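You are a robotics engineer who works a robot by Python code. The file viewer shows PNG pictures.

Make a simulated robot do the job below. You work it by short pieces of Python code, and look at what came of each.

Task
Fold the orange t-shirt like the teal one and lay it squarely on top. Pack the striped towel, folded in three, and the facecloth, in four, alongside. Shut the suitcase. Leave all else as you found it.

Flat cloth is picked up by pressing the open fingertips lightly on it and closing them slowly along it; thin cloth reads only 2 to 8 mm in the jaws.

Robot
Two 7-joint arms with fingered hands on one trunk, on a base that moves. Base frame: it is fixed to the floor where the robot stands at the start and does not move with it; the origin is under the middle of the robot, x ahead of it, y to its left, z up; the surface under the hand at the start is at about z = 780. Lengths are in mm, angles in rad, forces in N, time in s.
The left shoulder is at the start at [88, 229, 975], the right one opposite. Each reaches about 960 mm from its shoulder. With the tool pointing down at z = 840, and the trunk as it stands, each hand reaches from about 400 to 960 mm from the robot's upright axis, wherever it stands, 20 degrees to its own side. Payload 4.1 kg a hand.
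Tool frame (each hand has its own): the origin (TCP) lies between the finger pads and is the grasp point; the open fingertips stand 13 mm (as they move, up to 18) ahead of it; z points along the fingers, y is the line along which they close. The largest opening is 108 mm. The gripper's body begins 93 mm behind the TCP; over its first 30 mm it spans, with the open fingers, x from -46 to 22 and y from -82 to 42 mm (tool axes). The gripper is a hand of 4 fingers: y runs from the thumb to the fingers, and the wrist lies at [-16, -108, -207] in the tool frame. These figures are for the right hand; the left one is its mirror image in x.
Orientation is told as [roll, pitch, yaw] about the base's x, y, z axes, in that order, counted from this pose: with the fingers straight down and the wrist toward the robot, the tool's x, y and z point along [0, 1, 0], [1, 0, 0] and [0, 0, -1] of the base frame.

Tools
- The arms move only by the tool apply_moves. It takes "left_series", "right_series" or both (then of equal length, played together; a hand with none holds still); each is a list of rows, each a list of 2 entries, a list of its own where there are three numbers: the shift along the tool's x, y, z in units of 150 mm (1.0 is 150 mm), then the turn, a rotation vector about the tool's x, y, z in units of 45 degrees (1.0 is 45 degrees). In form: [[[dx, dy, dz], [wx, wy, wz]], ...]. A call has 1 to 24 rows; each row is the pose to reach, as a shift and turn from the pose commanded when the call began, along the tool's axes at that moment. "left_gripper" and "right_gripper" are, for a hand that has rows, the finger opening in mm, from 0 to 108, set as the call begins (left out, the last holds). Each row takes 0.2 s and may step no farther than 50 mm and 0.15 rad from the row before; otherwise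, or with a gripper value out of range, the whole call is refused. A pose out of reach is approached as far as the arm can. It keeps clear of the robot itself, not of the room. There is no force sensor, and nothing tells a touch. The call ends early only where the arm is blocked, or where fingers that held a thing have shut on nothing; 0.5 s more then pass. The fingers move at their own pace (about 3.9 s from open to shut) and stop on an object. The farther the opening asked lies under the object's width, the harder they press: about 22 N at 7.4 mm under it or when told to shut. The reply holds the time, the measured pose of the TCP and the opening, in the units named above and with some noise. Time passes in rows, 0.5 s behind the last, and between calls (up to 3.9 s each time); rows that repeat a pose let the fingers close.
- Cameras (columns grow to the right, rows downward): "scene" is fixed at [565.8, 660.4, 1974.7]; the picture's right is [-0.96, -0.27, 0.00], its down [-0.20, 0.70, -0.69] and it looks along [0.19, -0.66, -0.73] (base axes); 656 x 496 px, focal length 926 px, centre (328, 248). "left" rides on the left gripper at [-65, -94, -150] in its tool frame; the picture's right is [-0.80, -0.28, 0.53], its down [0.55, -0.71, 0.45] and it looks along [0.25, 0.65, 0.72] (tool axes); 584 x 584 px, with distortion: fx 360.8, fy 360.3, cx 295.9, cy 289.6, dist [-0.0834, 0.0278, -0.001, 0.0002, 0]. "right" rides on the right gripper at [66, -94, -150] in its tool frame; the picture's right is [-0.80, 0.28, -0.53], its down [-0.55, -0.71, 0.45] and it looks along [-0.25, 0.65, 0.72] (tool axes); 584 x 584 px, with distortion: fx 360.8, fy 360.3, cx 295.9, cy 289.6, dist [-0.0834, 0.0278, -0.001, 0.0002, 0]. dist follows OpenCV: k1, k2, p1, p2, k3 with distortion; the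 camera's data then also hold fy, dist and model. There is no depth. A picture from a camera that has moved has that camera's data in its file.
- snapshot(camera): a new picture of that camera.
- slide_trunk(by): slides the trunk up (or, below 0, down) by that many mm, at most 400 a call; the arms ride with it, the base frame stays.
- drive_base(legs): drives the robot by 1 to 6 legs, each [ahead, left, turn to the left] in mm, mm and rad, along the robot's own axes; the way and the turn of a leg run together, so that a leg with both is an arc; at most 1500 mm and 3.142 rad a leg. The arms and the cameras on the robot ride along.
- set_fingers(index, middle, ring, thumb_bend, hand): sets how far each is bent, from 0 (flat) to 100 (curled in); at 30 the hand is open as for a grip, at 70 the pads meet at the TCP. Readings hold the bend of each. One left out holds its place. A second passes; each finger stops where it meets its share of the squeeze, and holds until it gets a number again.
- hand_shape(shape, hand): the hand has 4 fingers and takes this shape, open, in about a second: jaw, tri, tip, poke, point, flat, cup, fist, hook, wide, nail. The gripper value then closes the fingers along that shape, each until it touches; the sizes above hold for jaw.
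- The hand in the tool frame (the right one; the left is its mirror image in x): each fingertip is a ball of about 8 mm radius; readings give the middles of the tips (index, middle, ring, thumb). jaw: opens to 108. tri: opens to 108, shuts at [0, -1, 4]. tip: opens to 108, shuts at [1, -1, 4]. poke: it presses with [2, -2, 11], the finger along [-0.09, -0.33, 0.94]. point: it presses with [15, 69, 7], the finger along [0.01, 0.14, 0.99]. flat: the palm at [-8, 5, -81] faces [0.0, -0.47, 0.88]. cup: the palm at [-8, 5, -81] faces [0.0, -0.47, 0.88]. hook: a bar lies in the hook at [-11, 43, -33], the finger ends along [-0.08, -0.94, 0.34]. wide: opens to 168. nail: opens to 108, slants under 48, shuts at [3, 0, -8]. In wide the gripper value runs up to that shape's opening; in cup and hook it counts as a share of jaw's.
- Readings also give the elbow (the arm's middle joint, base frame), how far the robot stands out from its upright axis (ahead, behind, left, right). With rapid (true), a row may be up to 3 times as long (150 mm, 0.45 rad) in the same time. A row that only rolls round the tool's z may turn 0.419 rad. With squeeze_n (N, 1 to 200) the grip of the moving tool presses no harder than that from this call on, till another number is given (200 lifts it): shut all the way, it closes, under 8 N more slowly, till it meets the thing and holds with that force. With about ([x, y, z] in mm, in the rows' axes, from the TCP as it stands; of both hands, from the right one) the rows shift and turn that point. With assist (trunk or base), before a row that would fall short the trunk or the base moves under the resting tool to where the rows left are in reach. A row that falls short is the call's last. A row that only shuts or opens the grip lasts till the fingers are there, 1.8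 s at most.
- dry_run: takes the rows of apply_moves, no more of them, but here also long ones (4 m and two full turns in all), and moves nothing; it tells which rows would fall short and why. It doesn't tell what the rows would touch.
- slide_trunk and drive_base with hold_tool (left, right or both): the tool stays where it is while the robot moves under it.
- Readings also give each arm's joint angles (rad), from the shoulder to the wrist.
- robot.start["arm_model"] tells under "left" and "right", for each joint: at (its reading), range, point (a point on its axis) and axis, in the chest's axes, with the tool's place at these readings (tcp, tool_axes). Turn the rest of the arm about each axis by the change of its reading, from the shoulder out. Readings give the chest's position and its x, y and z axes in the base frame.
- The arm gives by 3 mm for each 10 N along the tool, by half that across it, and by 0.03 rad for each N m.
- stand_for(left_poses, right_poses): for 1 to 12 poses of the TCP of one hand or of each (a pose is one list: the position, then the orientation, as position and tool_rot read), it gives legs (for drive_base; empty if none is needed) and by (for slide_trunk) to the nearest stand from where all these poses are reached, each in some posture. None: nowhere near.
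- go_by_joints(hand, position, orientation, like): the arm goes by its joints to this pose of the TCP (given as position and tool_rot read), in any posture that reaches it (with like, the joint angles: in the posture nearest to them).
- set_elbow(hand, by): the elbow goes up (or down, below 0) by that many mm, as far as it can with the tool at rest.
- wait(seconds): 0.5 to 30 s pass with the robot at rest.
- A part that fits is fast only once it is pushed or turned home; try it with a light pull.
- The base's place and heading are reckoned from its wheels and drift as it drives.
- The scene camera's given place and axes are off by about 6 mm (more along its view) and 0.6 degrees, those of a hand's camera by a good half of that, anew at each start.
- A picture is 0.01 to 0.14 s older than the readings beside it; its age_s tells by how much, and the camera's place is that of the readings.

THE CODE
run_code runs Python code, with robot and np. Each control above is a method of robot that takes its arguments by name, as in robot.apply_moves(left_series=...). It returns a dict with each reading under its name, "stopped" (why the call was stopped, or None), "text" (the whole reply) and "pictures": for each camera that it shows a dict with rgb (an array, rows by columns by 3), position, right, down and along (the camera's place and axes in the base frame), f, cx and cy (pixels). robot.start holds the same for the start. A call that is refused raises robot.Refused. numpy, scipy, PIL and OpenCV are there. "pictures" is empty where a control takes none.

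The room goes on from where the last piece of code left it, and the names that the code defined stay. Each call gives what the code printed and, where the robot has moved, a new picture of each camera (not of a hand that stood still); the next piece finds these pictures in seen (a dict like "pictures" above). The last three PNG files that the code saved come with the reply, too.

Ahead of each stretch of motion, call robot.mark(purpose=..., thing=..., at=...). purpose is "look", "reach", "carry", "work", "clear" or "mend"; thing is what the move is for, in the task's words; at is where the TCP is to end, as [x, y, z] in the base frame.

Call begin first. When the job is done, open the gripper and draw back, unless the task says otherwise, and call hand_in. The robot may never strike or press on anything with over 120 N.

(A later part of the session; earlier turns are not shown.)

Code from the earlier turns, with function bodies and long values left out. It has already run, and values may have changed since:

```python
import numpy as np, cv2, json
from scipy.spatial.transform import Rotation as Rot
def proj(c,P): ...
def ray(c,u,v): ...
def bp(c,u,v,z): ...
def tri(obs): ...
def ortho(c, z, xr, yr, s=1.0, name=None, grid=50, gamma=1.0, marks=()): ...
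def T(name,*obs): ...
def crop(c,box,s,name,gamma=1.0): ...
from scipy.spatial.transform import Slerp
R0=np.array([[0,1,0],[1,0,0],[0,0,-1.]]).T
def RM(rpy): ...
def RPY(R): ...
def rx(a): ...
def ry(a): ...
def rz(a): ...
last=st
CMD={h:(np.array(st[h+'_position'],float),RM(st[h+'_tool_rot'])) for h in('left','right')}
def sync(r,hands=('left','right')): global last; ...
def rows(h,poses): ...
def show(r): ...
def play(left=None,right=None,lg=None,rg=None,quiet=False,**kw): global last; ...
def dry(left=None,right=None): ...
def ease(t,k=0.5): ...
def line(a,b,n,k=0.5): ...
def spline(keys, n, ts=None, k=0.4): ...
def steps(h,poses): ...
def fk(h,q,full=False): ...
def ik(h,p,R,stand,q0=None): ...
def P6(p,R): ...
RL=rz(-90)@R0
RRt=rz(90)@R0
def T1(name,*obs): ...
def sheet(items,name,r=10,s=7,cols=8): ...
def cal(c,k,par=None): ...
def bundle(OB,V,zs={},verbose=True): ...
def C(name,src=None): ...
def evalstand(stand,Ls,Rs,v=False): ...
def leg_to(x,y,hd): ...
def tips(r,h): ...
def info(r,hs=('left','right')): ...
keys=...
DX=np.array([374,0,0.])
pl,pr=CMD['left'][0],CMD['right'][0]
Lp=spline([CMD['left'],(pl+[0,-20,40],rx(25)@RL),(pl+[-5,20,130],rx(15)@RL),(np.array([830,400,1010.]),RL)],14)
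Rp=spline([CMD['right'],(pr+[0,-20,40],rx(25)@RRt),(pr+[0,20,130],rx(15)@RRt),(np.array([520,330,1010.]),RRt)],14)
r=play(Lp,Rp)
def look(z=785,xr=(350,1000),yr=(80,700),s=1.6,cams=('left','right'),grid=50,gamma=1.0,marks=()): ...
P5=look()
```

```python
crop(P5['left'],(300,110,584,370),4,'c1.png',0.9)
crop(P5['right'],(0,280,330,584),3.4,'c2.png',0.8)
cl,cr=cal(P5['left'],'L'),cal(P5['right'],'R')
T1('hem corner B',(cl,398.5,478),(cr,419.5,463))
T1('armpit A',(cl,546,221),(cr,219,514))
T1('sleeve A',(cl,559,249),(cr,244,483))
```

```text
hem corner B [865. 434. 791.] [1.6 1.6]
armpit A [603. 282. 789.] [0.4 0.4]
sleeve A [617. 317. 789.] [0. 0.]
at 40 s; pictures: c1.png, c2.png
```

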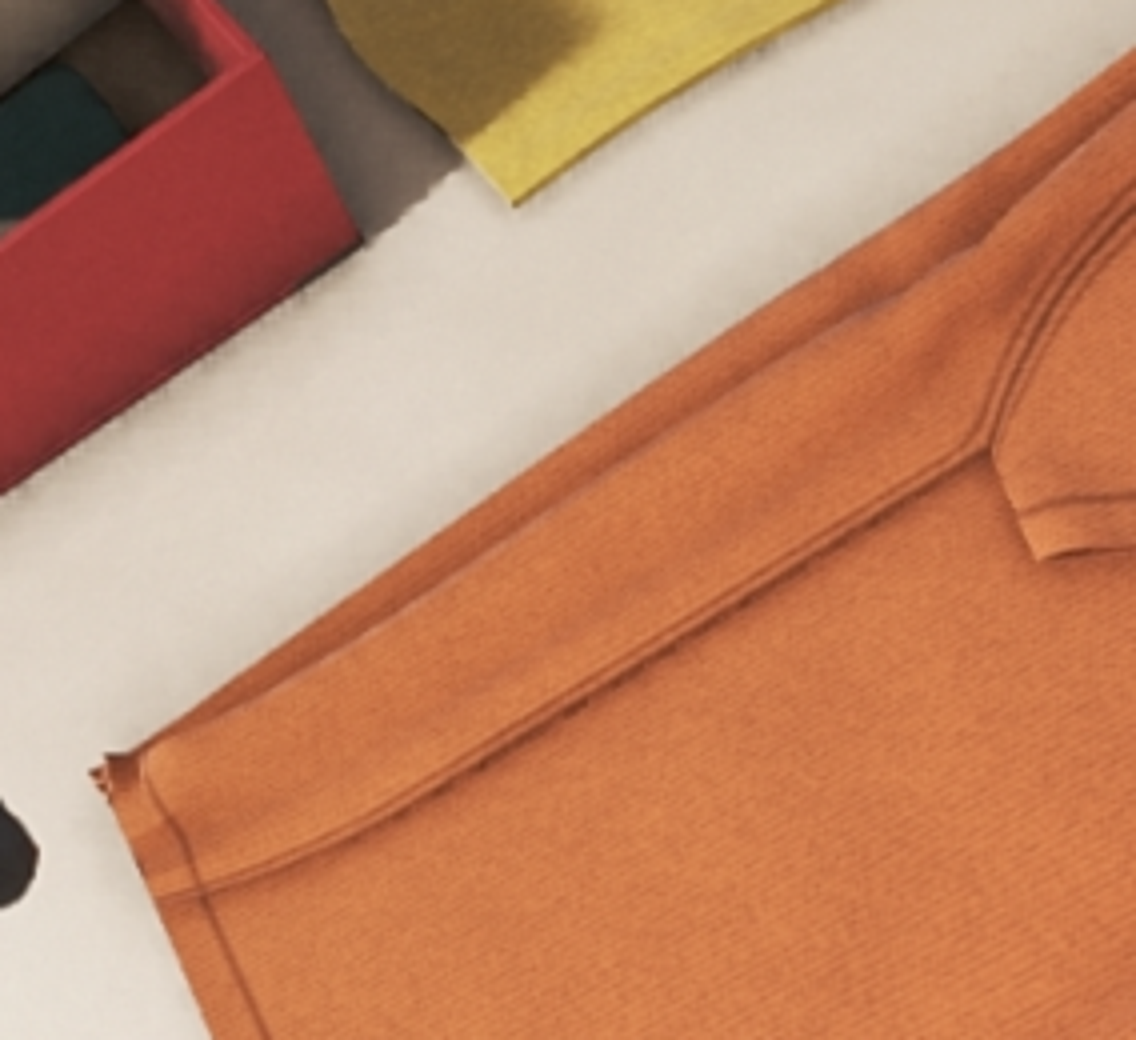

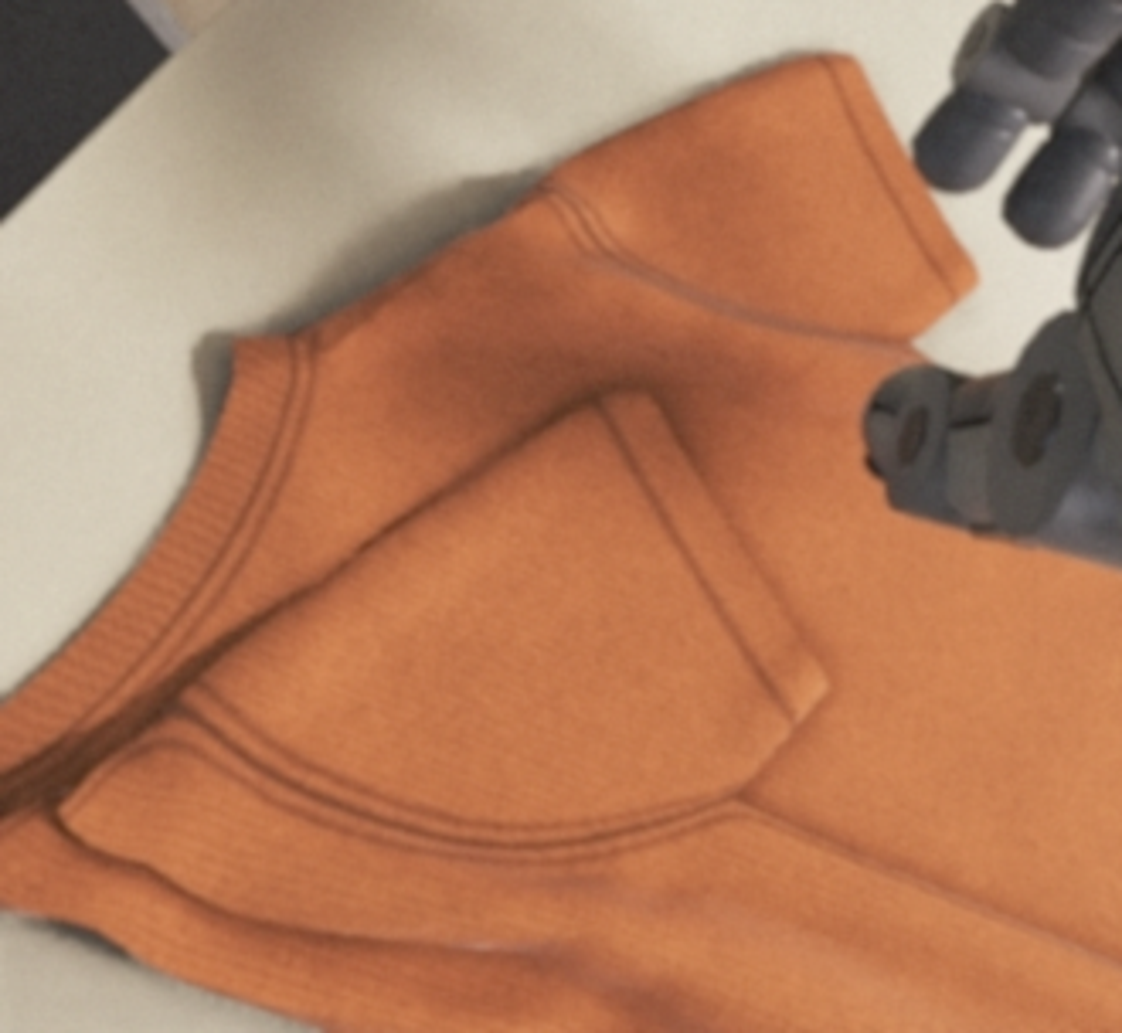

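```python
gl=np.array([836,432,792.]); gr=np.array([557,507,791.5])
Rl=rx(-5)@RL; Rr_=rx(-2)@RRt
Lp=spline([CMD['left'],(gl+[0,0,40],Rl),(gl,Rl)],14,ts=[0,2.5,4],k=0.7)
Rp=spline([CMD['right'],(gr+[0,-5,45],Rr_),(gr,Rr_)],14,ts=[0,2.5,4],k=0.7)
print(steps('left',Lp),steps('right',Rp))
r=dry(Lp,Rp)
if 'short' not in r['text']:
    robot.mark(purpose='reach',thing='orange t-shirt',at=gl.tolist())
    r=play(Lp,Rp,lg=34,rg=34); info(r)
```

```text
(np.float64(27.8), 0.014) (np.float64(39.5), 0.006)
every row is in reach
left fingertips at the last pose, as now bent (base frame): [[828.0, 409.0, 791.0], [846.0, 409.0, 791.0], [863.0, 410.0, 795.0], [837.0, 454.0, 788.0]]
right fingertips at the last pose, as now bent (base frame): [[549.0, 530.0, 788.0], [567.0, 530.0, 788.0], [584.0, 530.0, 792.0], [558.0, 485.0, 791.0]]
t 43.6 stopped: None base [71.1, 395.3, -0.356] chest [75.1, 399.0, 1115.8]
  left [836.5, 432.7, 795.1] [0.005, -0.084, -1.574] w 34.5 err [0.5 0.7 3.1] elbow [575.0, 756.0, 1060.0] q [1.01, 1.05, -1.02, 1.42, 1.95, -0.95, -0.88]
  right [556.5, 509.0, 793.9] [0.0, 0.033, 1.573] w 34.5 err [-0.5  2.   2.4] elbow [455.0, 98.0, 1105.0] q [1.56, 0.15, -1.57, 1.7, 1.51, -0.68, -0.08]
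left tips [[827.9, 408.0, 793.3], [846.4, 407.7, 793.7], [863.4, 407.9, 797.4], [838.7, 458.0, 790.1]] bend [57.0, 57.0, 57.0, 58.0]
right tips [[548.2, 532.7, 789.8], [566.4, 534.3, 789.4], [583.8, 533.7, 793.7], [559.5, 483.1, 791.6]] bend [58.0, 57.0, 58.0, 57.0]
at 44 s; pictures: scene, right, left
```

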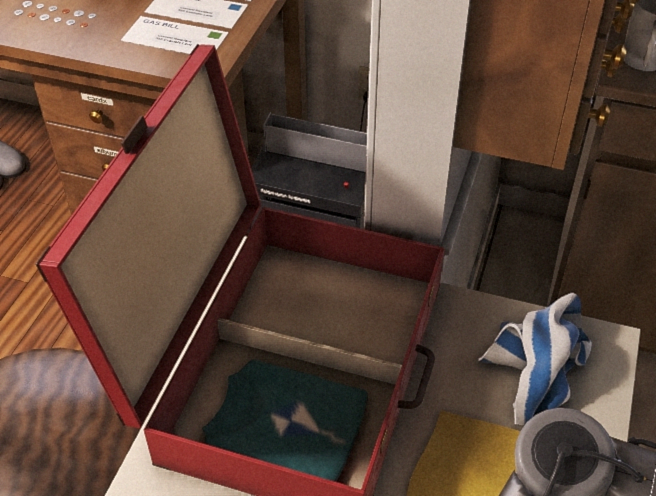

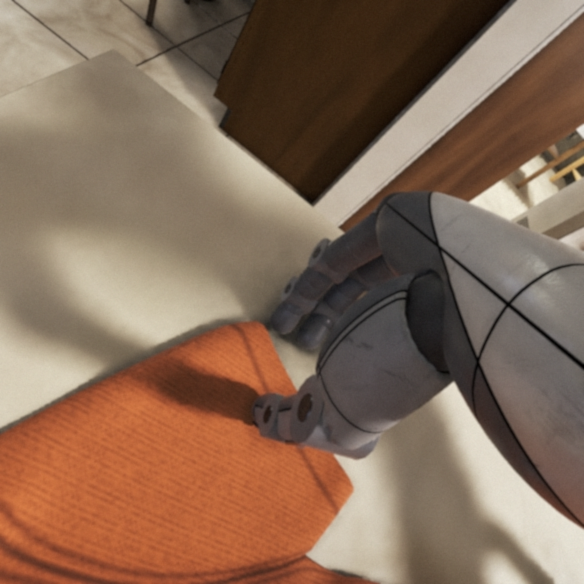

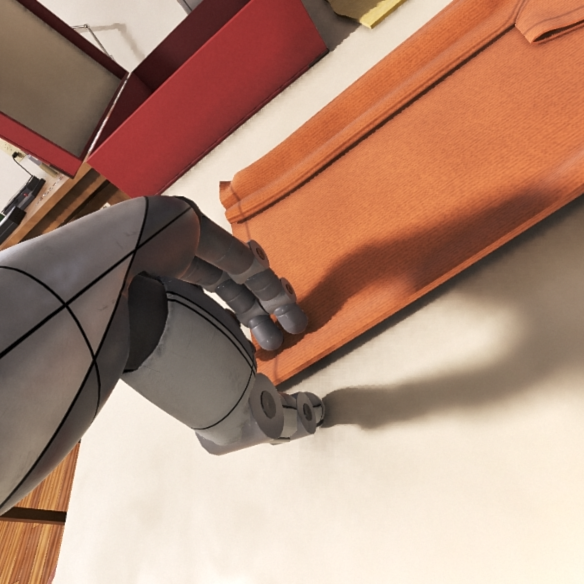

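```python
robot.mark(purpose='work',thing='orange t-shirt',at=[836,330,806])
gl=np.array([836,416,792.]); gr=np.array([557,491,791.5])
Lp=line(CMD['left'],(gl,rx(-2)@RL),6,0); Rp=line(CMD['right'],(gr,rx(-1)@RRt),6,0)
Lp+=[Lp[-1]]*2; Rp+=[Rp[-1]]*2
r=play(Lp,Rp,lg=0,rg=0,squeeze_n=14); info(r)
```

```text
t 45.6 stopped: None base [71.1, 395.3, -0.356] chest [75.0, 399.0, 1115.7]
  left [836.4, 416.3, 794.6] [0.0, -0.038, -1.573] w 0.0 err [0.4 0.3 2.6] elbow [582.0, 741.0, 1062.0] q [1.05, 1.02, -1.06, 1.42, 1.89, -0.96, -0.81]
  right [557.0, 492.7, 794.7] [-0.003, 0.016, 1.573] w 0.0 err [0.  1.7 3.2] elbow [452.0, 78.0, 1103.0] q [1.54, 0.19, -1.57, 1.74, 1.51, -0.66, -0.1]
left tips [[827.0, 411.9, 790.1], [846.9, 411.0, 789.2], [863.2, 414.6, 794.3], [835.0, 425.4, 788.8]] bend [70.0, 70.0, 72.0, 70.0]
right tips [[548.5, 494.1, 791.0], [566.5, 494.9, 789.6], [583.9, 493.1, 793.9], [555.9, 482.7, 791.3]] bend [70.0, 71.0, 72.0, 70.0]
at 46 s; pictures: scene, right, left
```

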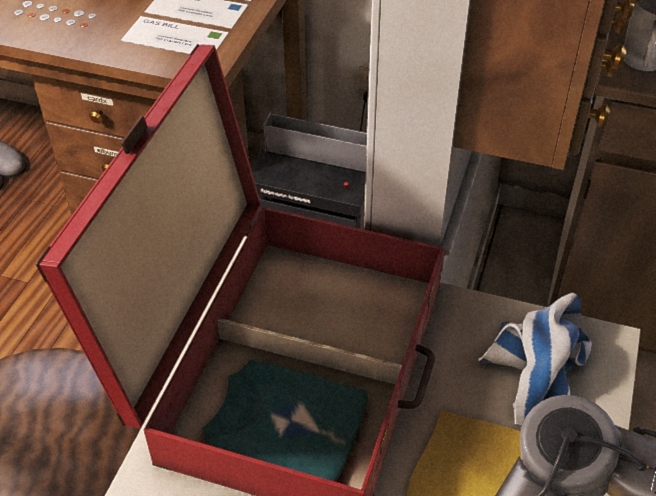

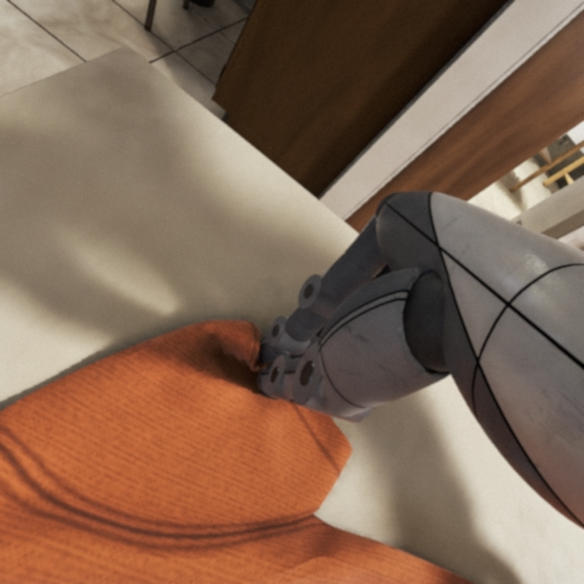

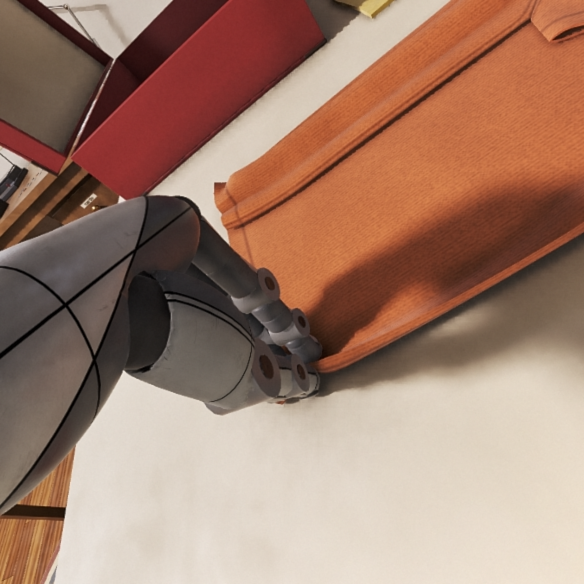

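```python
def arc(p0,p1,h,R0_,R1_,n,a=0,b=1,k=0.3):
    sl=Slerp([0,1],Rot.from_matrix([R0_,R1_])); out=[]
    for i in range(1,n+1):
        s=a+(b-a)*ease(i/n,k); u=0.5-0.5*np.cos(np.pi*s); u=0.6*u+0.4*s
        p=np.asarray(p0,float)+(np.asarray(p1,float)-p0)*u; p[2]+=h*np.sin(np.pi*s)
        out.append((p,sl(min(s,1)).as_matrix()))
    return out
AL=(CMD['left'][0].copy(),[836,326,807],34,CMD['left'][1],rx(25)@RL)
AR=(CMD['right'][0].copy(),[557,254,812],88,CMD['right'][1],rx(25)@RRt)
Lp=arc(*AL,9,0,0.5); Rp=arc(*AR,9,0,0.5)
r=play(Lp,Rp); info(r)
```

```text
t 48.2 stopped: None base [71.1, 395.3, -0.356] chest [75.7, 397.3, 1119.2]
  left [836.0, 371.2, 834.4] [0.0, 0.199, -1.574] w 0.0 err [0.  0.2 0.9] elbow [607.0, 681.0, 1100.0] q [1.24, 0.91, -1.18, 1.4, 1.72, -1.12, -0.56]
  right [556.7, 373.6, 891.3] [-0.005, -0.211, 1.569] w 0.0 err [-0.3  1.1  1.5] elbow [392.9, -68.0, 1119.0] q [1.43, 0.6, -1.34, 1.99, 1.79, -0.68, -0.41]
left tips [[825.4, 367.0, 828.4], [845.3, 368.8, 828.5], [862.6, 371.3, 834.5], [835.4, 379.2, 830.7]] bend [69.0, 71.0, 72.0, 70.0]
right tips [[549.2, 377.9, 887.3], [567.4, 374.1, 887.3], [583.9, 373.4, 891.4], [556.2, 365.8, 885.2]] bend [70.0, 71.0, 72.0, 70.0]
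at 48 s; pictures: scene, right, left
```

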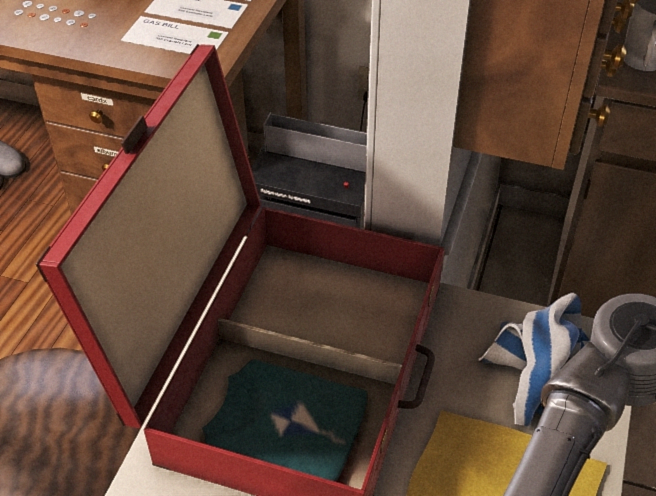

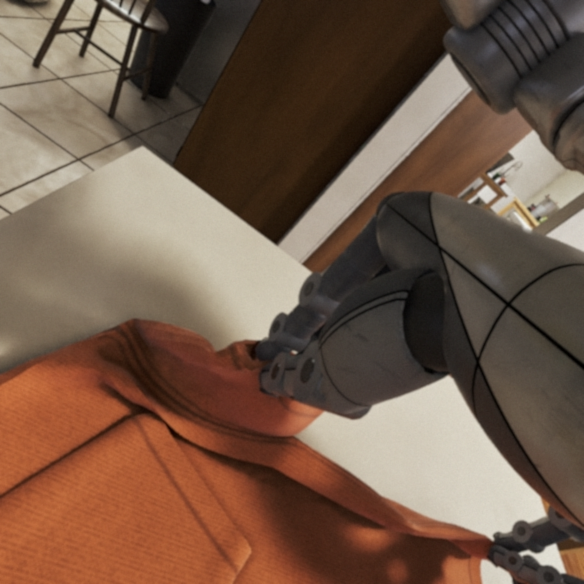

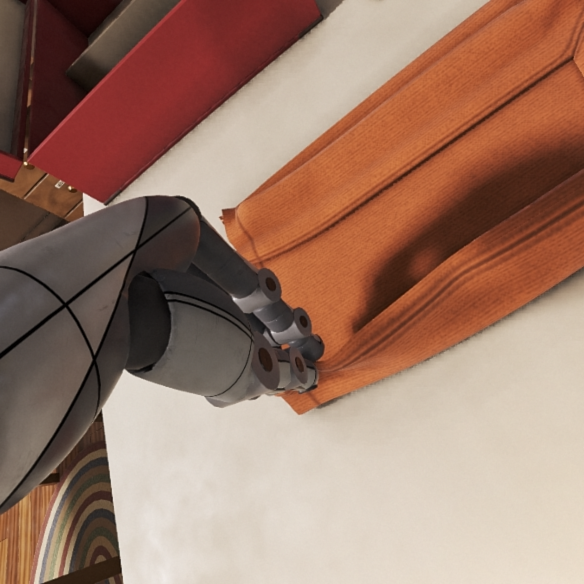

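```python
crop(seen['left'],(240,180,584,440),3.4,'c1.png',0.8)
crop(seen['right'],(60,290,560,584),2.4,'c2.png',0.7)
c=C('left')
for z in (785,800,815,830): print(z,[bp(c,u,v,z).round().tolist() for u,v in[(300,414),(325,374),(420,307),(584,205),(584,268)]])
ortho(c,785,(550,950),(150,500),2.5,'o1.png',grid=50)
```

```text
785 [[867.0, 385.0, 785.0], [840.0, 370.0, 785.0], [768.0, 366.0, 785.0], [665.0, 367.0, 785.0], [688.0, 395.0, 785.0]]
800 [[860.0, 388.0, 800.0], [835.0, 375.0, 800.0], [768.0, 371.0, 800.0], [672.0, 372.0, 800.0], [694.0, 398.0, 800.0]]
815 [[853.0, 391.0, 815.0], [830.0, 379.0, 815.0], [769.0, 375.0, 815.0], [680.0, 376.0, 815.0], [700.0, 401.0, 815.0]]
830 [[846.0, 395.0, 830.0], [825.0, 384.0, 830.0], [769.0, 380.0, 830.0], [687.0, 381.0, 830.0], [705.0, 404.0, 830.0]]
at 48 s; pictures: c1.png, c2.png, o1.png
```

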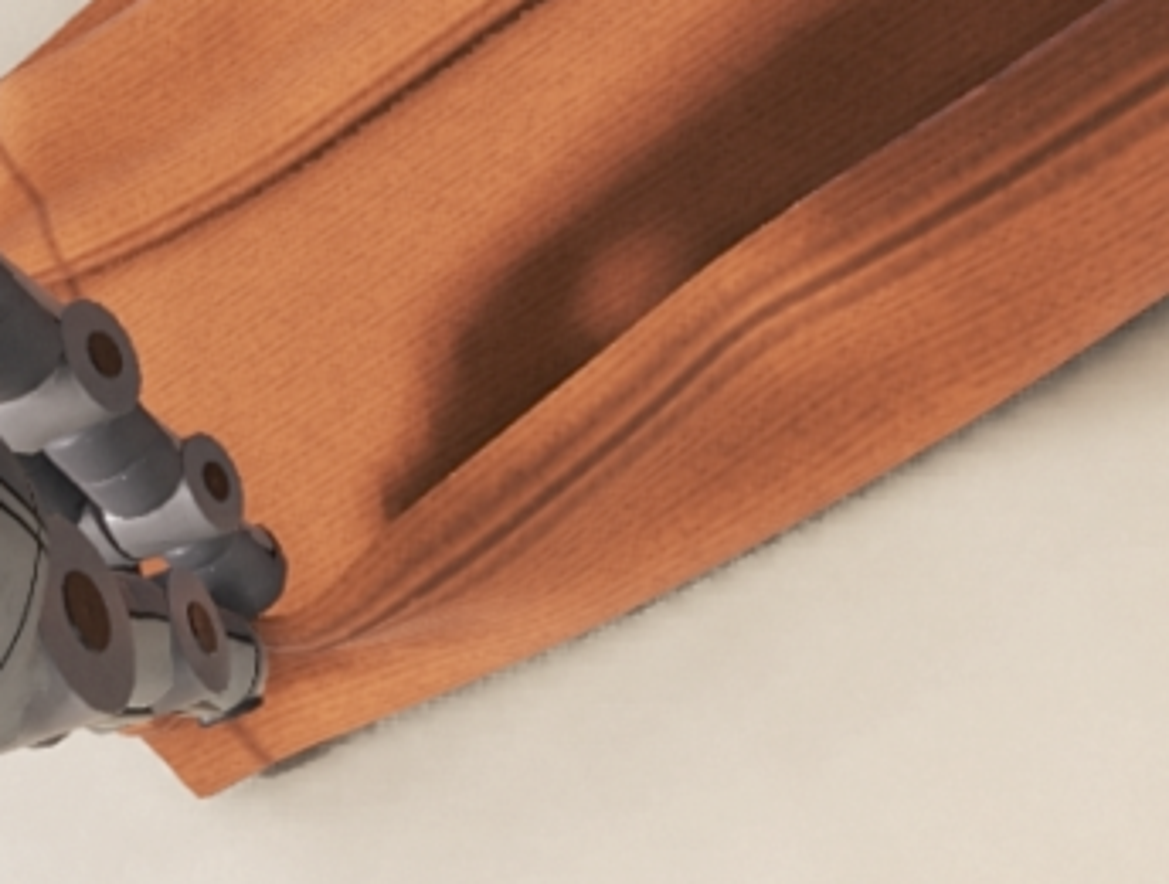

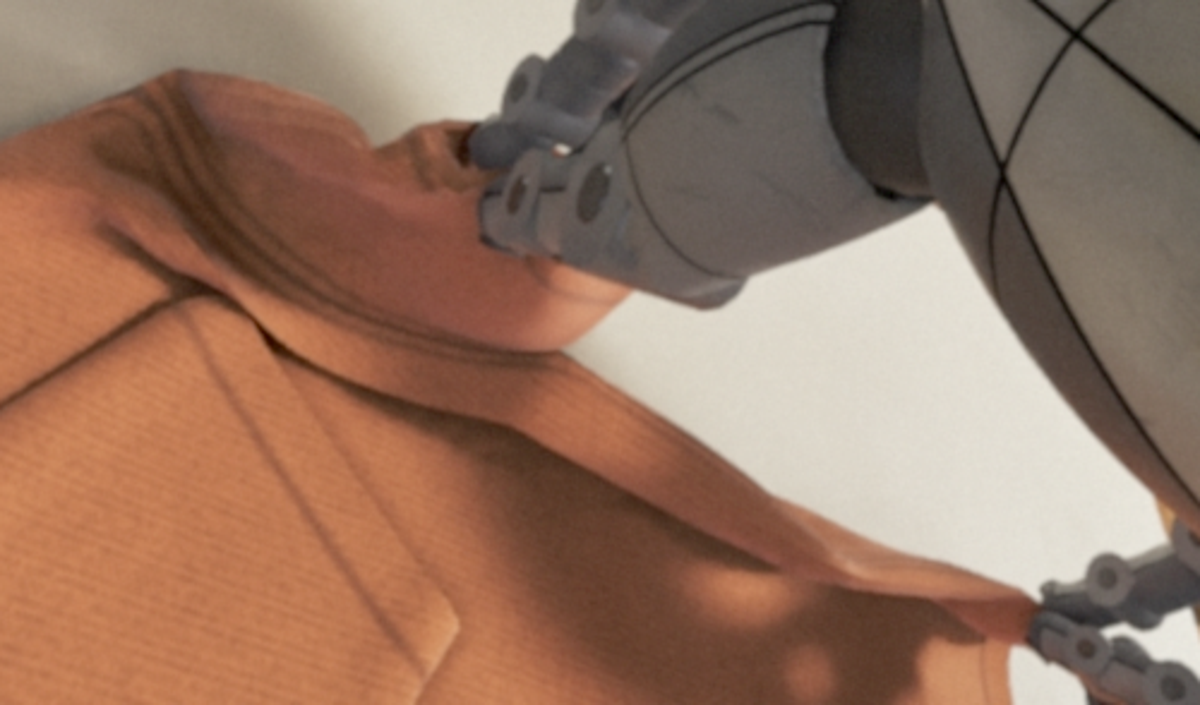

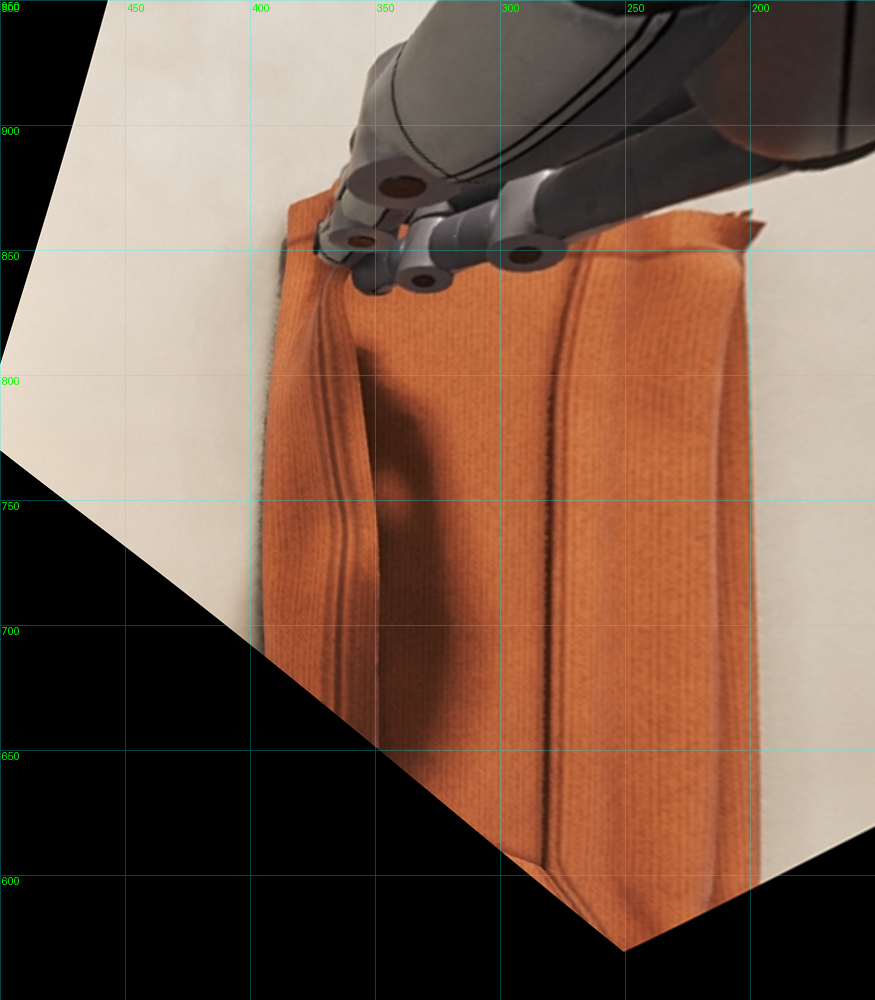

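```python
Lp=spline([CMD['left'],(np.array([836,342,826.]),rx(18)@RL),(np.array([836,320,808.]),rx(25)@RL)],10)
Rp=spline([CMD['right'],(np.array([557,295,868.]),rx(18)@RRt),(np.array([557,250,815.]),rx(25)@RRt)],10)
r=play(Lp,Rp); info(r)
_=look(790,(400,950),(150,500),2.0)
```

```text
t 52.0 stopped: None base [71.1, 395.3, -0.356] chest [75.6, 396.6, 1119.3]
  left [836.0, 319.3, 808.9] [0.003, 0.436, -1.571] w 0.0 err [ 0.  -0.7  0.9] elbow [619.0, 585.0, 1100.0] q [1.35, 0.68, -1.33, 1.2, 1.62, -1.24, -0.47]
  right [557.1, 250.8, 816.1] [0.0, -0.436, 1.569] w 0.0 err [0.1 0.8 1.1] elbow [301.0, -141.0, 1018.0] q [1.05, 0.77, -1.13, 1.85, 2.14, -0.83, -1.05]
left tips [[825.4, 316.7, 802.0], [845.1, 318.8, 802.1], [862.6, 319.4, 809.1], [835.2, 327.8, 807.8]] bend [69.0, 71.0, 72.0, 70.0]
right tips [[549.6, 255.8, 813.1], [567.8, 252.2, 812.3], [584.3, 250.7, 816.1], [556.6, 244.5, 808.4]] bend [70.0, 71.0, 72.0, 70.0]
at 52 s; pictures: scene, right, left, o1.png, o2.png
```

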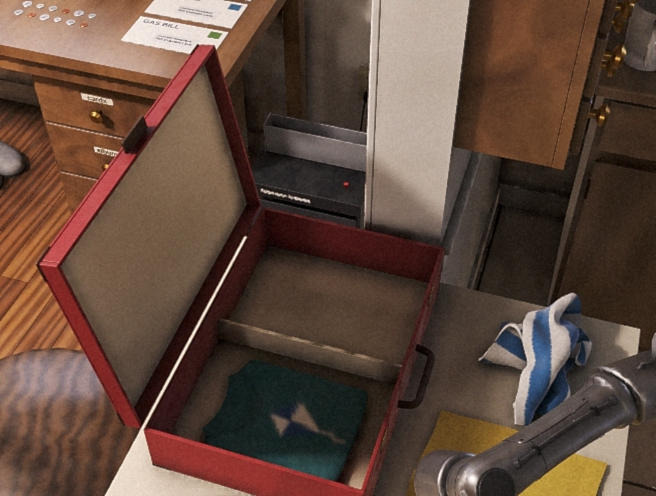

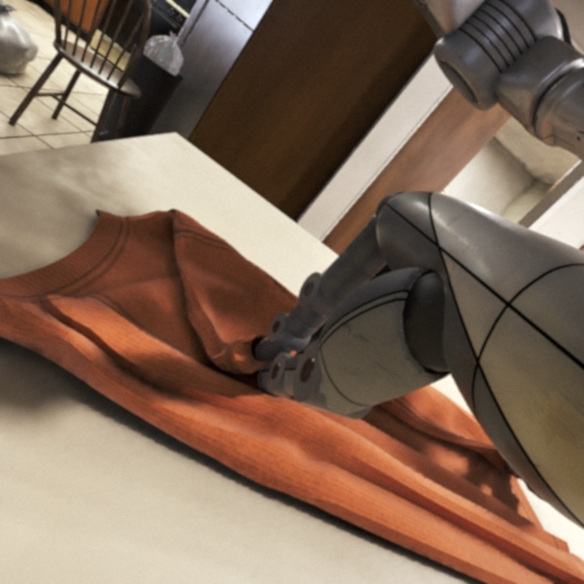

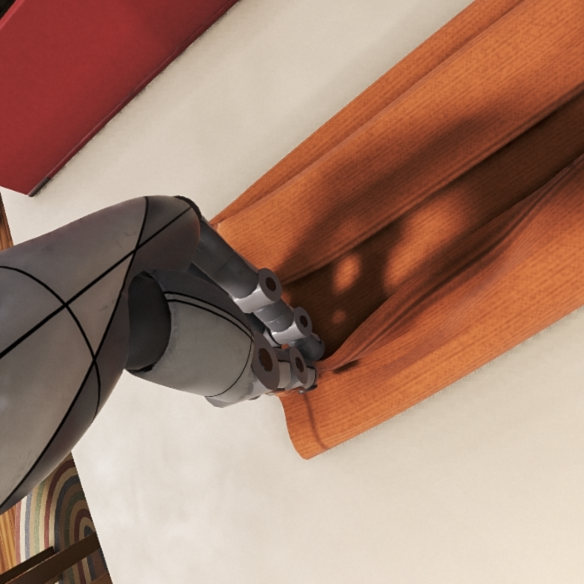

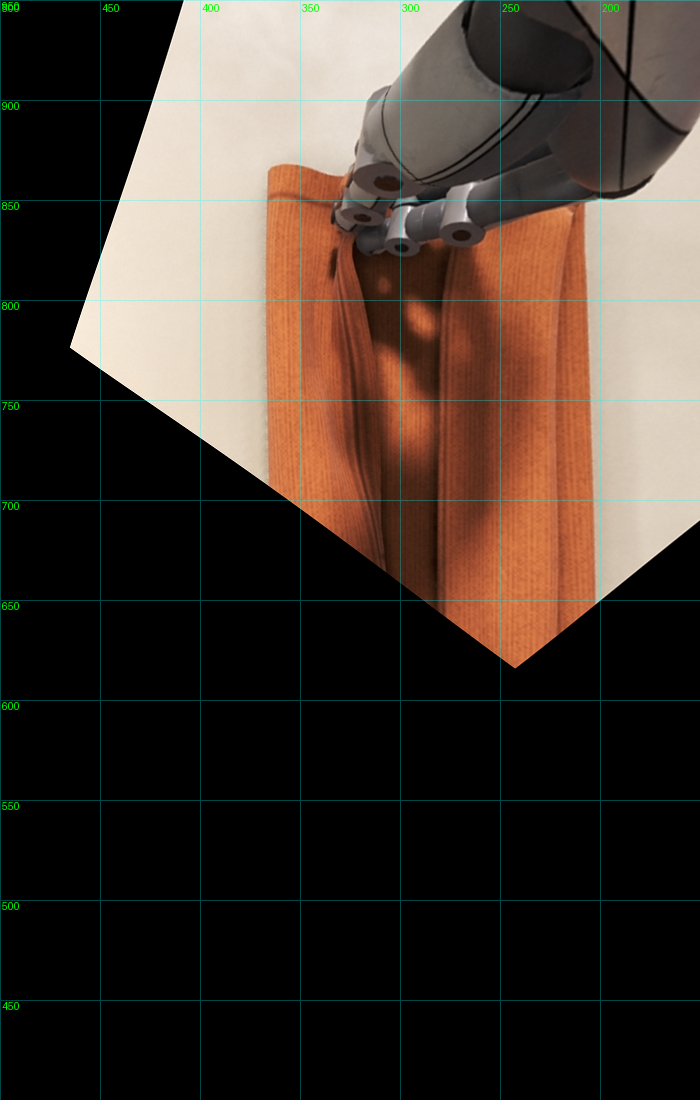

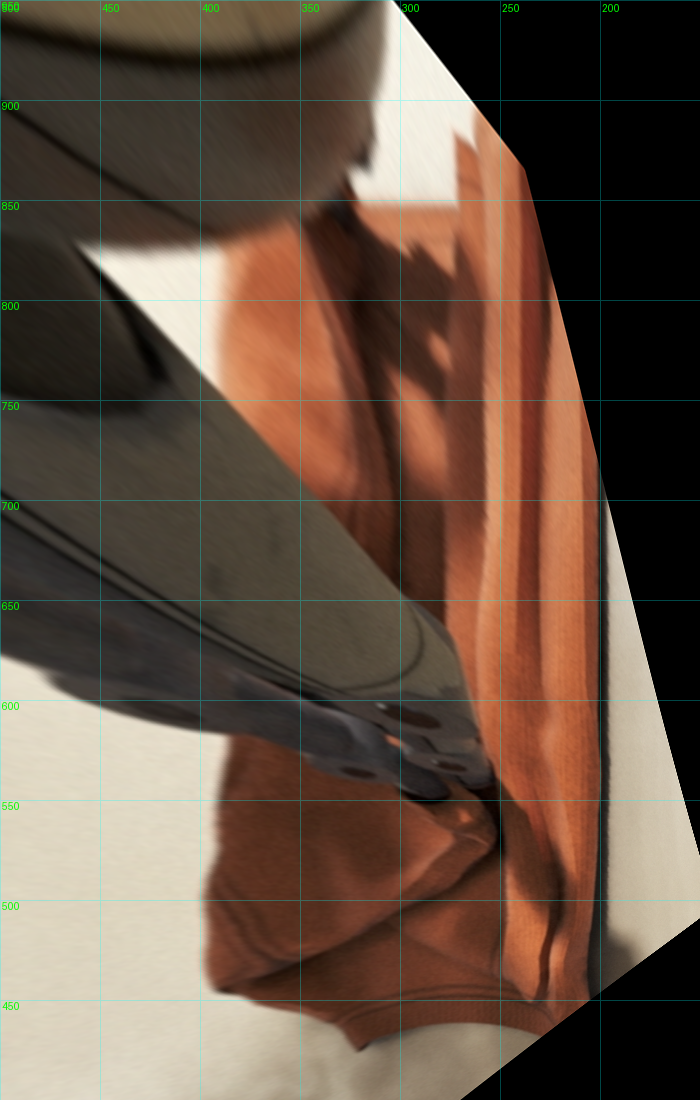

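```python
pl,pr=CMD['left'][0],CMD['right'][0]
YL,YR=-35,30
Lp=spline([CMD['left'],(pl+[0,-18,40],rx(25)@RL),(pl+[-60,20,130],rx(12)@rz(-80)@R0),(np.array([520,400,990.]),rz(YL)@R0)],16)
Rp=spline([CMD['right'],(pr+[0,-18,40],rx(25)@RRt),(pr+[-15,-40,120],rx(12)@rz(70)@R0),(np.array([470,170,990.]),rz(YR)@R0)],16)
print(steps('left',Lp),steps('right',Rp))
r=dry(Lp,Rp)
for yl,yr in((-25,25),(-35,15),(-45,20),(-35,30)):
    Lk=[([450,352,793],rz(yl)@R0),([650,352,960],rz(yl)@R0),([850,352,820],ry(25)@rz(yl)@R0)]
    Rk=[([445,222,793],rz(yr)@R0),([650,222,960],rz(yr)@R0),([850,222,820],ry(25)@rz(yr)@R0)]
    print(yl,yr,evalstand((75,397,-0.356,1118),Lk,Rk))
    dry([(np.array(p,float),R) for p,R in Lk],[(np.array(p,float),R) for p,R in Rk])
```

```text
(np.float64(33.5), 0.098) (np.float64(20.2), 0.098)
left hand would fall short: row 13, 14, 15, 16 (row 13: joint 4 at its end (1 is at the shoulder); short by 17.0 mm and 0.052 rad; another posture of the arm reaches the last pose; with assist the robot looks for a place from which the rows are in reach)
left fingertips at the last pose, as now bent (base frame): [[518.0, 388.0, 985.0], [527.0, 406.0, 984.0], [535.0, 422.0, 990.0], [514.0, 403.0, 986.0]]
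right fingertips at the last pose, as now bent (base frame): [[468.0, 179.0, 986.0], [475.0, 162.0, 987.0], [483.0, 147.0, 991.0], [462.0, 167.0, 987.0]]
-25 25 [(np.float64(52.4), 0.05, 1.09), (np.float64(44.1), 0.05, 0.37)]
left hand would fall short: row 2, 3 (row 2: the arm would meet the robot's body; short by 227.0 mm and 0.0 rad; another posture of the arm reaches the last pose; with assist the robot looks for a place from which the rows are in reach)
right hand would fall short: row 3 (row 3: the arm is stretched; short by 44.0 mm and 0.087 rad; no clear posture reaches the last pose from here; it does with the base 200.0 mm ahead and 0.0 to the left; with assist the robot looks for a place from which the rows are in reach)
left fingertips at the last pose, as now bent (base frame): [[848.0, 340.0, 817.0], [854.0, 359.0, 813.0], [861.0, 376.0, 816.0], [842.0, 354.0, 820.0]]
right fingertips at the last pose, as now bent (base frame): [[847.0, 231.0, 817.0], [852.0, 213.0, 816.0], [860.0, 198.0, 817.0], [841.0, 219.0, 821.0]]
-35 15 [(np.float64(62.2), 0.05, 1.07), (np.float64(37.7), 0.05, 0.37)]
left hand would fall short: row 1, 2, 3 (row 1: the arm would meet the robot's body; short by 22.0 mm and 0.052 rad; another posture of the arm reaches the last pose; with assist the robot looks for a place from which the rows are in reach)
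right hand would fall short: row 3 (row 3: the arm is stretched; short by 37.0 mm and 0.07 rad; no clear posture reaches the last pose from here; it does with the base 200.0 mm ahead and 0.0 to the left; it does with the tool turned by [0.122, -0.506, -0.052] rad about the base axes; with assist the robot looks for a place from which the rows are in reach)
left fingertips at the last pose, as now bent (base frame): [[846.0, 340.0, 817.0], [855.0, 357.0, 812.0], [864.0, 374.0, 815.0], [843.0, 355.0, 820.0]]
right fingertips at the last pose, as now bent (base frame): [[849.0, 231.0, 817.0], [851.0, 213.0, 817.0], [856.0, 196.0, 818.0], [840.0, 221.0, 8
-45 20 [(np.float64(51.8), 0.05, 0.98), (np.float64(40.6), 0.05, 0.37)]
left hand would fall short: row 1, 2 (row 1: joint 3, 4 at its end (1 is at the shoulder); short by 47.0 mm and 0.105 rad; another posture of the arm reaches the last pose; with assist the robot looks for a place from which the rows are in reach)
right hand would fall short: row 3 (row 3: the arm is stretched; short by 41.0 mm and 0.07 rad; no clear posture reaches the last pose from here; it does with the base 200.0 mm ahead and 0.0 to the left; it does with the tool turned by [0.157, -0.489, -0.07] rad about the base axes; with assist the robot looks for a place from which the rows are in reach)
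left fingertips at the last pose, as now bent (base frame): [[844.0, 340.0, 818.0], [855.0, 356.0, 812.0], [867.0, 371.0, 813.0], [843.0, 356.0, 820.0]]
right fingertips at the last pose, as now bent (base frame): [[848.0, 231.0, 817.0], [852.0, 213.0, 816.0], [859.0, 197.0, 817.0], [840.0, 220
-35 30 [(np.float64(62.2), 0.05, 1.07), (np.float64(48.2), 0.05, 0.37)]
left hand would fall short: row 1, 2, 3 (row 1: the arm would meet the robot's body; short by 23.0 mm and 0.07 rad; another posture of the arm reaches the last pose; with assist the robot looks for a place from which the rows are in reach)
right hand would fall short: row 3 (row 3: the arm is stretched; short by 48.0 mm and 0.087 rad; no clear posture reaches the last pose from here; it does with the base 200.0 mm ahead and 0.0 to the left; with assist the robot looks for a place from which the rows are in reach)
left fingertips at the last pose, as now bent (base frame): [[846.0, 340.0, 817.0], [855.0, 357.0, 812.0], [864.0, 374.0, 815.0], [843.0, 355.0, 820.0]]
right fingertips at the last pose, as now bent (base frame): [[847.0, 231.0, 817.0], [853.0, 214.0, 816.0], [862.0, 199.0, 816.0], [841.0, 219.0, 821.0]]
at 52 s; pictures: scene
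```

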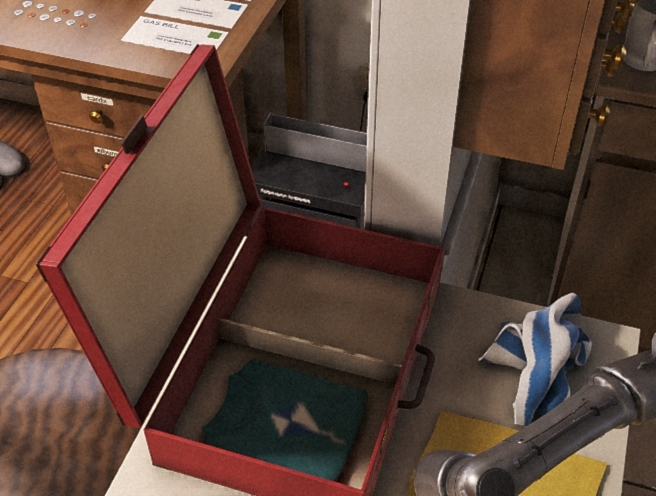

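```python
def dry_at(stand,Ls,Rs):
    x0,y0,h0=last['robot x, y, heading']; cz0=last['chest position'][2]
    x,y,hd,cz=stand; Q=rz(np.degrees(h0-hd))
    f=lambda ps: None if ps is None else [(Q@(np.array(p,float)-[x,y,cz])+[x0,y0,cz0],Q@R) for p,R in ps]
    a={}
    if Ls is not None: a['left_series']=rows('left',f(Ls))
    if Rs is not None: a['right_series']=rows('right',f(Rs))
    t=robot.dry_run(**a)['text']
    return ' | '.join(l[:170] for l in t.split('\n') if 'fingertips' not in l)
for yl,yr in((-25,25),(-30,30)):
  Lk=[([600,420,980],rz(-60)@R0),([500,380,950],rz(yl)@R0),([450,352,793],rz(yl)@R0),([650,352,960],rz(yl)@R0),([850,352,820],ry(15)@rz(yl)@R0)]
  Rk=[([550,150,980],rz(60)@R0),([500,190,950],rz(yr)@R0),([445,222,793],rz(yr)@R0),([650,222,960],rz(yr)@R0),([850,222,820],ry(15)@rz(yr)@R0)]
  for stand in((75,285,0,1118),(50,285,0,1118),(75,285,0,1060),(75,200,0.15,1118),(75,120,0.2,1118)):
    print(yl,yr,stand,evalstand(stand,Lk,Rk),dry_at(stand,Lk,Rk))
```

```text
-25 25 (75, 285, 0, 1118) [(np.float64(72.9), 0.05, 1.01), (np.float64(73.1), 0.05, 0.97)] left hand would fall short: row 2, 3, 4 (row 2: joint 3, 4 at its end (1 is at the shoulder); short by 49.0 mm and 0.262 rad; another posture of the arm reaches the last  | right hand would fall short: row 2, 3, 4 (row 2: joint 3, 4 at its end (1 is at the shoulder); short by 55.0 mm and 0.471 rad; another posture of the arm reaches the last
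-25 25 (50, 285, 0, 1118) [(np.float64(51.8), 0.05, 0.91), (np.float64(52.0), 0.05, 0.9)] left hand would fall short: row 2, 3 (row 2: joint 3, 4 at its end (1 is at the shoulder); short by 28.0 mm and 0.14 rad; another posture of the arm reaches the last pose | right hand would fall short: row 2, 3, 4 (row 2: joint 3, 4 at its end (1 is at the shoulder); short by 30.0 mm and 0.244 rad; another posture of the arm reaches the last
-25 25 (75, 285, 0, 1060) [(np.float64(79.4), 0.05, 1.0), (np.float64(78.6), 0.05, 1.0)] left hand would fall short: row 2, 3, 4 (row 2: joint 4 at its end (1 is at the shoulder); short by 66.0 mm and 0.367 rad; another posture of the arm reaches the last pos | right hand would fall short: row 2, 3, 4 (row 2: joint 4 at its end (1 is at the shoulder); short by 63.0 mm and 0.541 rad; another posture of the arm reaches the last po
-25 25 (75, 200, 0.15, 1118) [(np.float64(52.5), 0.05, 0.87), (np.float64(75.2), 0.05, 1.07)] left hand would fall short: row 2, 3 (row 2: joint 3, 4 at its end (1 is at the shoulder); short by 23.0 mm and 0.122 rad; another posture of the arm reaches the last pos | right hand would fall short: row 1, 2, 3, 4 (row 1: joint 3, 4 at its end (1 is at the shoulder); short by 3.0 mm and 0.017 rad; another posture of the arm reaches the la
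-25 25 (75, 120, 0.2, 1118) [(np.float64(35.7), 0.05, 0.74), (np.float64(42.7), 0.05, 1.16)] left hand would fall short: row 2, 3, 4 (row 2: joint 4 at its end (1 is at the shoulder); short by 30.0 mm and 0.157 rad; another posture of the arm reaches the last pos | right hand would fall short: row 2, 3 (row 2: joint 3, 4 at its end (1 is at the shoulder); short by 40.0 mm and 0.349 rad; another posture of the arm reaches the last po
-30 30 (75, 285, 0, 1118) [(np.float64(70.1), 0.05, 0.95), (np.float64(70.3), 0.05, 0.95)] left hand would fall short: row 2, 3, 4 (row 2: joint 3, 4 at its end (1 is at the shoulder); short by 46.0 mm and 0.227 rad; another posture of the arm reaches the last  | right hand would fall short: row 2, 3, 4 (row 2: joint 3, 4 at its end (1 is at the shoulder); short by 54.0 mm and 0.401 rad; another posture of the arm reaches the last
-30 30 (50, 285, 0, 1118) [(np.float64(49.0), 0.05, 0.85), (np.float64(49.2), 0.05, 0.85)] left hand would fall short: row 2, 3 (row 2: joint 3, 4 at its end (1 is at the shoulder); short by 23.0 mm and 0.105 rad; another posture of the arm reaches the last pos | right hand would fall short: row 2, 3 (row 2: joint 3, 4 at its end (1 is at the shoulder); short by 27.0 mm and 0.209 rad; another posture of the arm reaches the last po
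-30 30 (75, 285, 0, 1060) [(np.float64(83.8), 0.05, 0.99), (np.float64(83.0), 0.05, 0.98)] left hand would fall short: row 2, 3, 4 (row 2: joint 4 at its end (1 is at the shoulder); short by 63.0 mm and 0.297 rad; another posture of the arm reaches the last pos | right hand would fall short: row 2, 3, 4 (row 2: joint 4 at its end (1 is at the shoulder); short by 61.0 mm and 0.454 rad; another posture of the arm reaches the last po
-30 30 (75, 200, 0.15, 1118) [(np.float64(48.4), 0.05, 0.83), (np.float64(73.8), 0.05, 1.06)] left hand would fall short: row 2, 3 (row 2: joint 3, 4 at its end (1 is at the shoulder); short by 19.0 mm and 0.087 rad; another posture of the arm reaches the last pos | right hand would fall short: row 1, 2, 3, 4 (row 1: joint 3, 4 at its end (1 is at the shoulder); short by 3.0 mm and 0.017 rad; another posture of the arm reaches the la
-30 30 (75, 120, 0.2, 1118) [(np.float64(30.6), 0.05, 0.67), (np.float64(42.6), 0.05, 1.15)] left hand would fall short: row 2, 3 (row 2: joint 3, 4 at its end (1 is at the shoulder); short by 9.0 mm and 0.035 rad; another posture of the arm reaches the last pose | right hand would fall short: row 2, 3 (row 2: joint 3, 4 at its end (1 is at the shoulder); short by 36.0 mm and 0.279 rad; another posture of the arm reaches the last po
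at 52 s; pictures: scene
```

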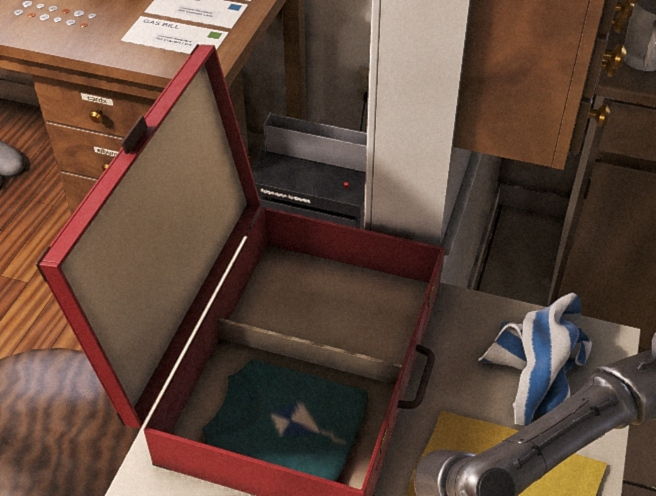

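```python
yl,yr=-28,28
Lk=[([600,420,980],rz(-60)@R0),([520,390,950],rz(yl)@R0),([450,352,793],rz(yl)@R0),([650,352,960],rz(yl)@R0),([850,352,820],ry(15)@rz(yl)@R0)]
Rk=[([550,150,980],rz(60)@R0),([520,180,950],rz(yr)@R0),([445,222,793],rz(yr)@R0),([650,222,960],rz(yr)@R0),([850,222,820],ry(15)@rz(yr)@R0)]
for stand in((0,285,0,1118),(20,285,0,1118),(20,285,0,1170),(50,285,0,1200),(75,285,0,1250),(75,285,0,1300)):
    print(stand,evalstand(stand,Lk,Rk),dry_at(stand,Lk,Rk))
evalstand((20,285,0,1170),Lk,Rk,True)
```

```text
(0, 285, 0, 1118) [(np.float64(12.5), 0.05, 0.37), (np.float64(12.9), 0.05, 0.37)] left hand would fall short: row 5 (row 5: the arm is stretched; short by 12.0 mm and 0.017 rad; no clear posture reaches the last pose from here; it does with the base 10 | right hand would fall short: row 5 (row 5: the arm is stretched; short by 11.0 mm and 0.017 rad; no clear posture reaches the last pose from here; it does with the base 1
(20, 285, 0, 1118) [(np.float64(9.0), 0.05, 0.45), (np.float64(9.2), 0.05, 0.45)] every row is in reach
(20, 285, 0, 1170) [(np.float64(3.6), 0.05, 0.37), (np.float64(4.0), 0.05, 0.37)] every row is in reach
(50, 285, 0, 1200) [(np.float64(15.1), 0.05, 0.71), (np.float64(15.1), 0.05, 0.7)] every row is in reach
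(75, 285, 0, 1250) [(np.float64(6.4), 0.05, 0.77), (np.float64(6.3), 0.05, 0.76)] every row is in reach
(75, 285, 0, 1300) [(np.float64(0.0), 0.05, 0.63), (np.float64(0.0), 0.05, 0.63)] every row is in reach
left [600 420 980] 0.0 [ 1.15  1.14 -1.05  2.16  1.4  -0.97  0.25] [ 365.  805. 1168.]
left [520 390 950] 0.0 [ 0.59  0.46 -0.53  2.46  0.59 -1.94  0.67] [333. 657. 900.]
left [450 352 793] 0.0 [ 0.25  0.46 -0.89  2.39  0.12 -1.61  0.65] [205. 666. 832.]
left [650 352 960] 0.0 [ 0.8   0.41 -0.54  2.02  0.62 -1.73  0.55] [396. 621. 950.]
left [850 352 820] 3.6 [ 1.39  0.18 -1.21  0.37  1.57 -0.99 -0.07] [ 480.  466. 1111.]
right [550 150 980] 0.0 [ 1.02  1.16 -0.92  2.33  1.32 -1.05  0.34] [ 343. -249. 1143.]
right [520 180 950] 0.0 [ 0.58  0.46 -0.52  2.46  0.59 -1.94  0.66] [332. -85. 899.]
right [445 222 793] 0.0 [ 0.24  0.45 -0.9   2.4   0.1  -1.61  0.65] [202. -92. 831.]
right [650 222 960] 0.0 [ 0.8   0.4  -0.54  2.02  0.61 -1.73  0.55] [396. -47. 949.]
right [850 222 820] 4.0 [ 1.39  0.18 -1.21  0.37  1.58 -0.99 -0.07] [ 480.  107. 1112.]
at 52 s; pictures: scene
```

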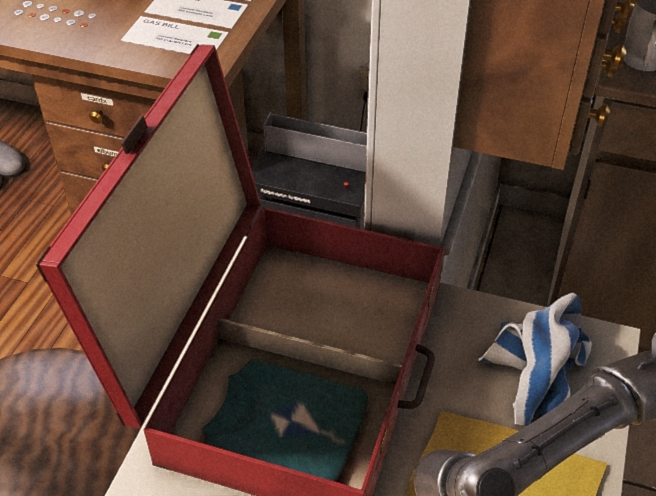

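```python
robot.mark(purpose='clear',thing='orange t-shirt',at=[820,300,1040])
r=play([CMD['left']]*4,[CMD['right']]*4,lg=26,rg=26,quiet=True)
pl,pr=CMD['left'][0],CMD['right'][0]
Lp=spline([CMD['left'],(pl+[0,-16,35],rx(25)@RL),(pl+[-25,-20,75],rx(15)@rz(-80)@R0)],6,k=0.2)
Rp=spline([CMD['right'],(pr+[0,-16,35],rx(25)@RRt),(pr+[0,-40,70],rx(15)@rz(75)@R0)],6,k=0.2)
r=play(Lp,Rp,quiet=True)
r=robot.slide_trunk(by=165); sync(r)
robot.mark(purpose='reach',thing='orange t-shirt',at=[520,400,980])
r=robot.drive_base(legs=[leg_to(72,285,0)]); sync(r); show(r)
P6_=look(790,(380,950),(130,480),2.0)
```

```text
t 60.3 stopped: None base [72.8, 288.1, 0.001] chest [77.7, 290.4, 1281.3]
  left [799.8, 455.9, 1049.1] [0.047, 0.262, -1.035] w 27.8 err [0. 0. 0.] elbow [499.0, 710.0, 1298.0] q [1.38, 0.85, -1.27, 1.52, 1.58, -1.13, -0.12]
  right [592.9, 284.1, 1050.9] [0.066, -0.253, 1.66] w 27.0 err [0. 0. 0.] elbow [474.0, -169.0, 1283.0] q [1.29, 0.96, -1.27, 2.06, 1.96, -0.68, -0.52]
at 60 s; pictures: scene, right, left, o1.png, o2.png
```

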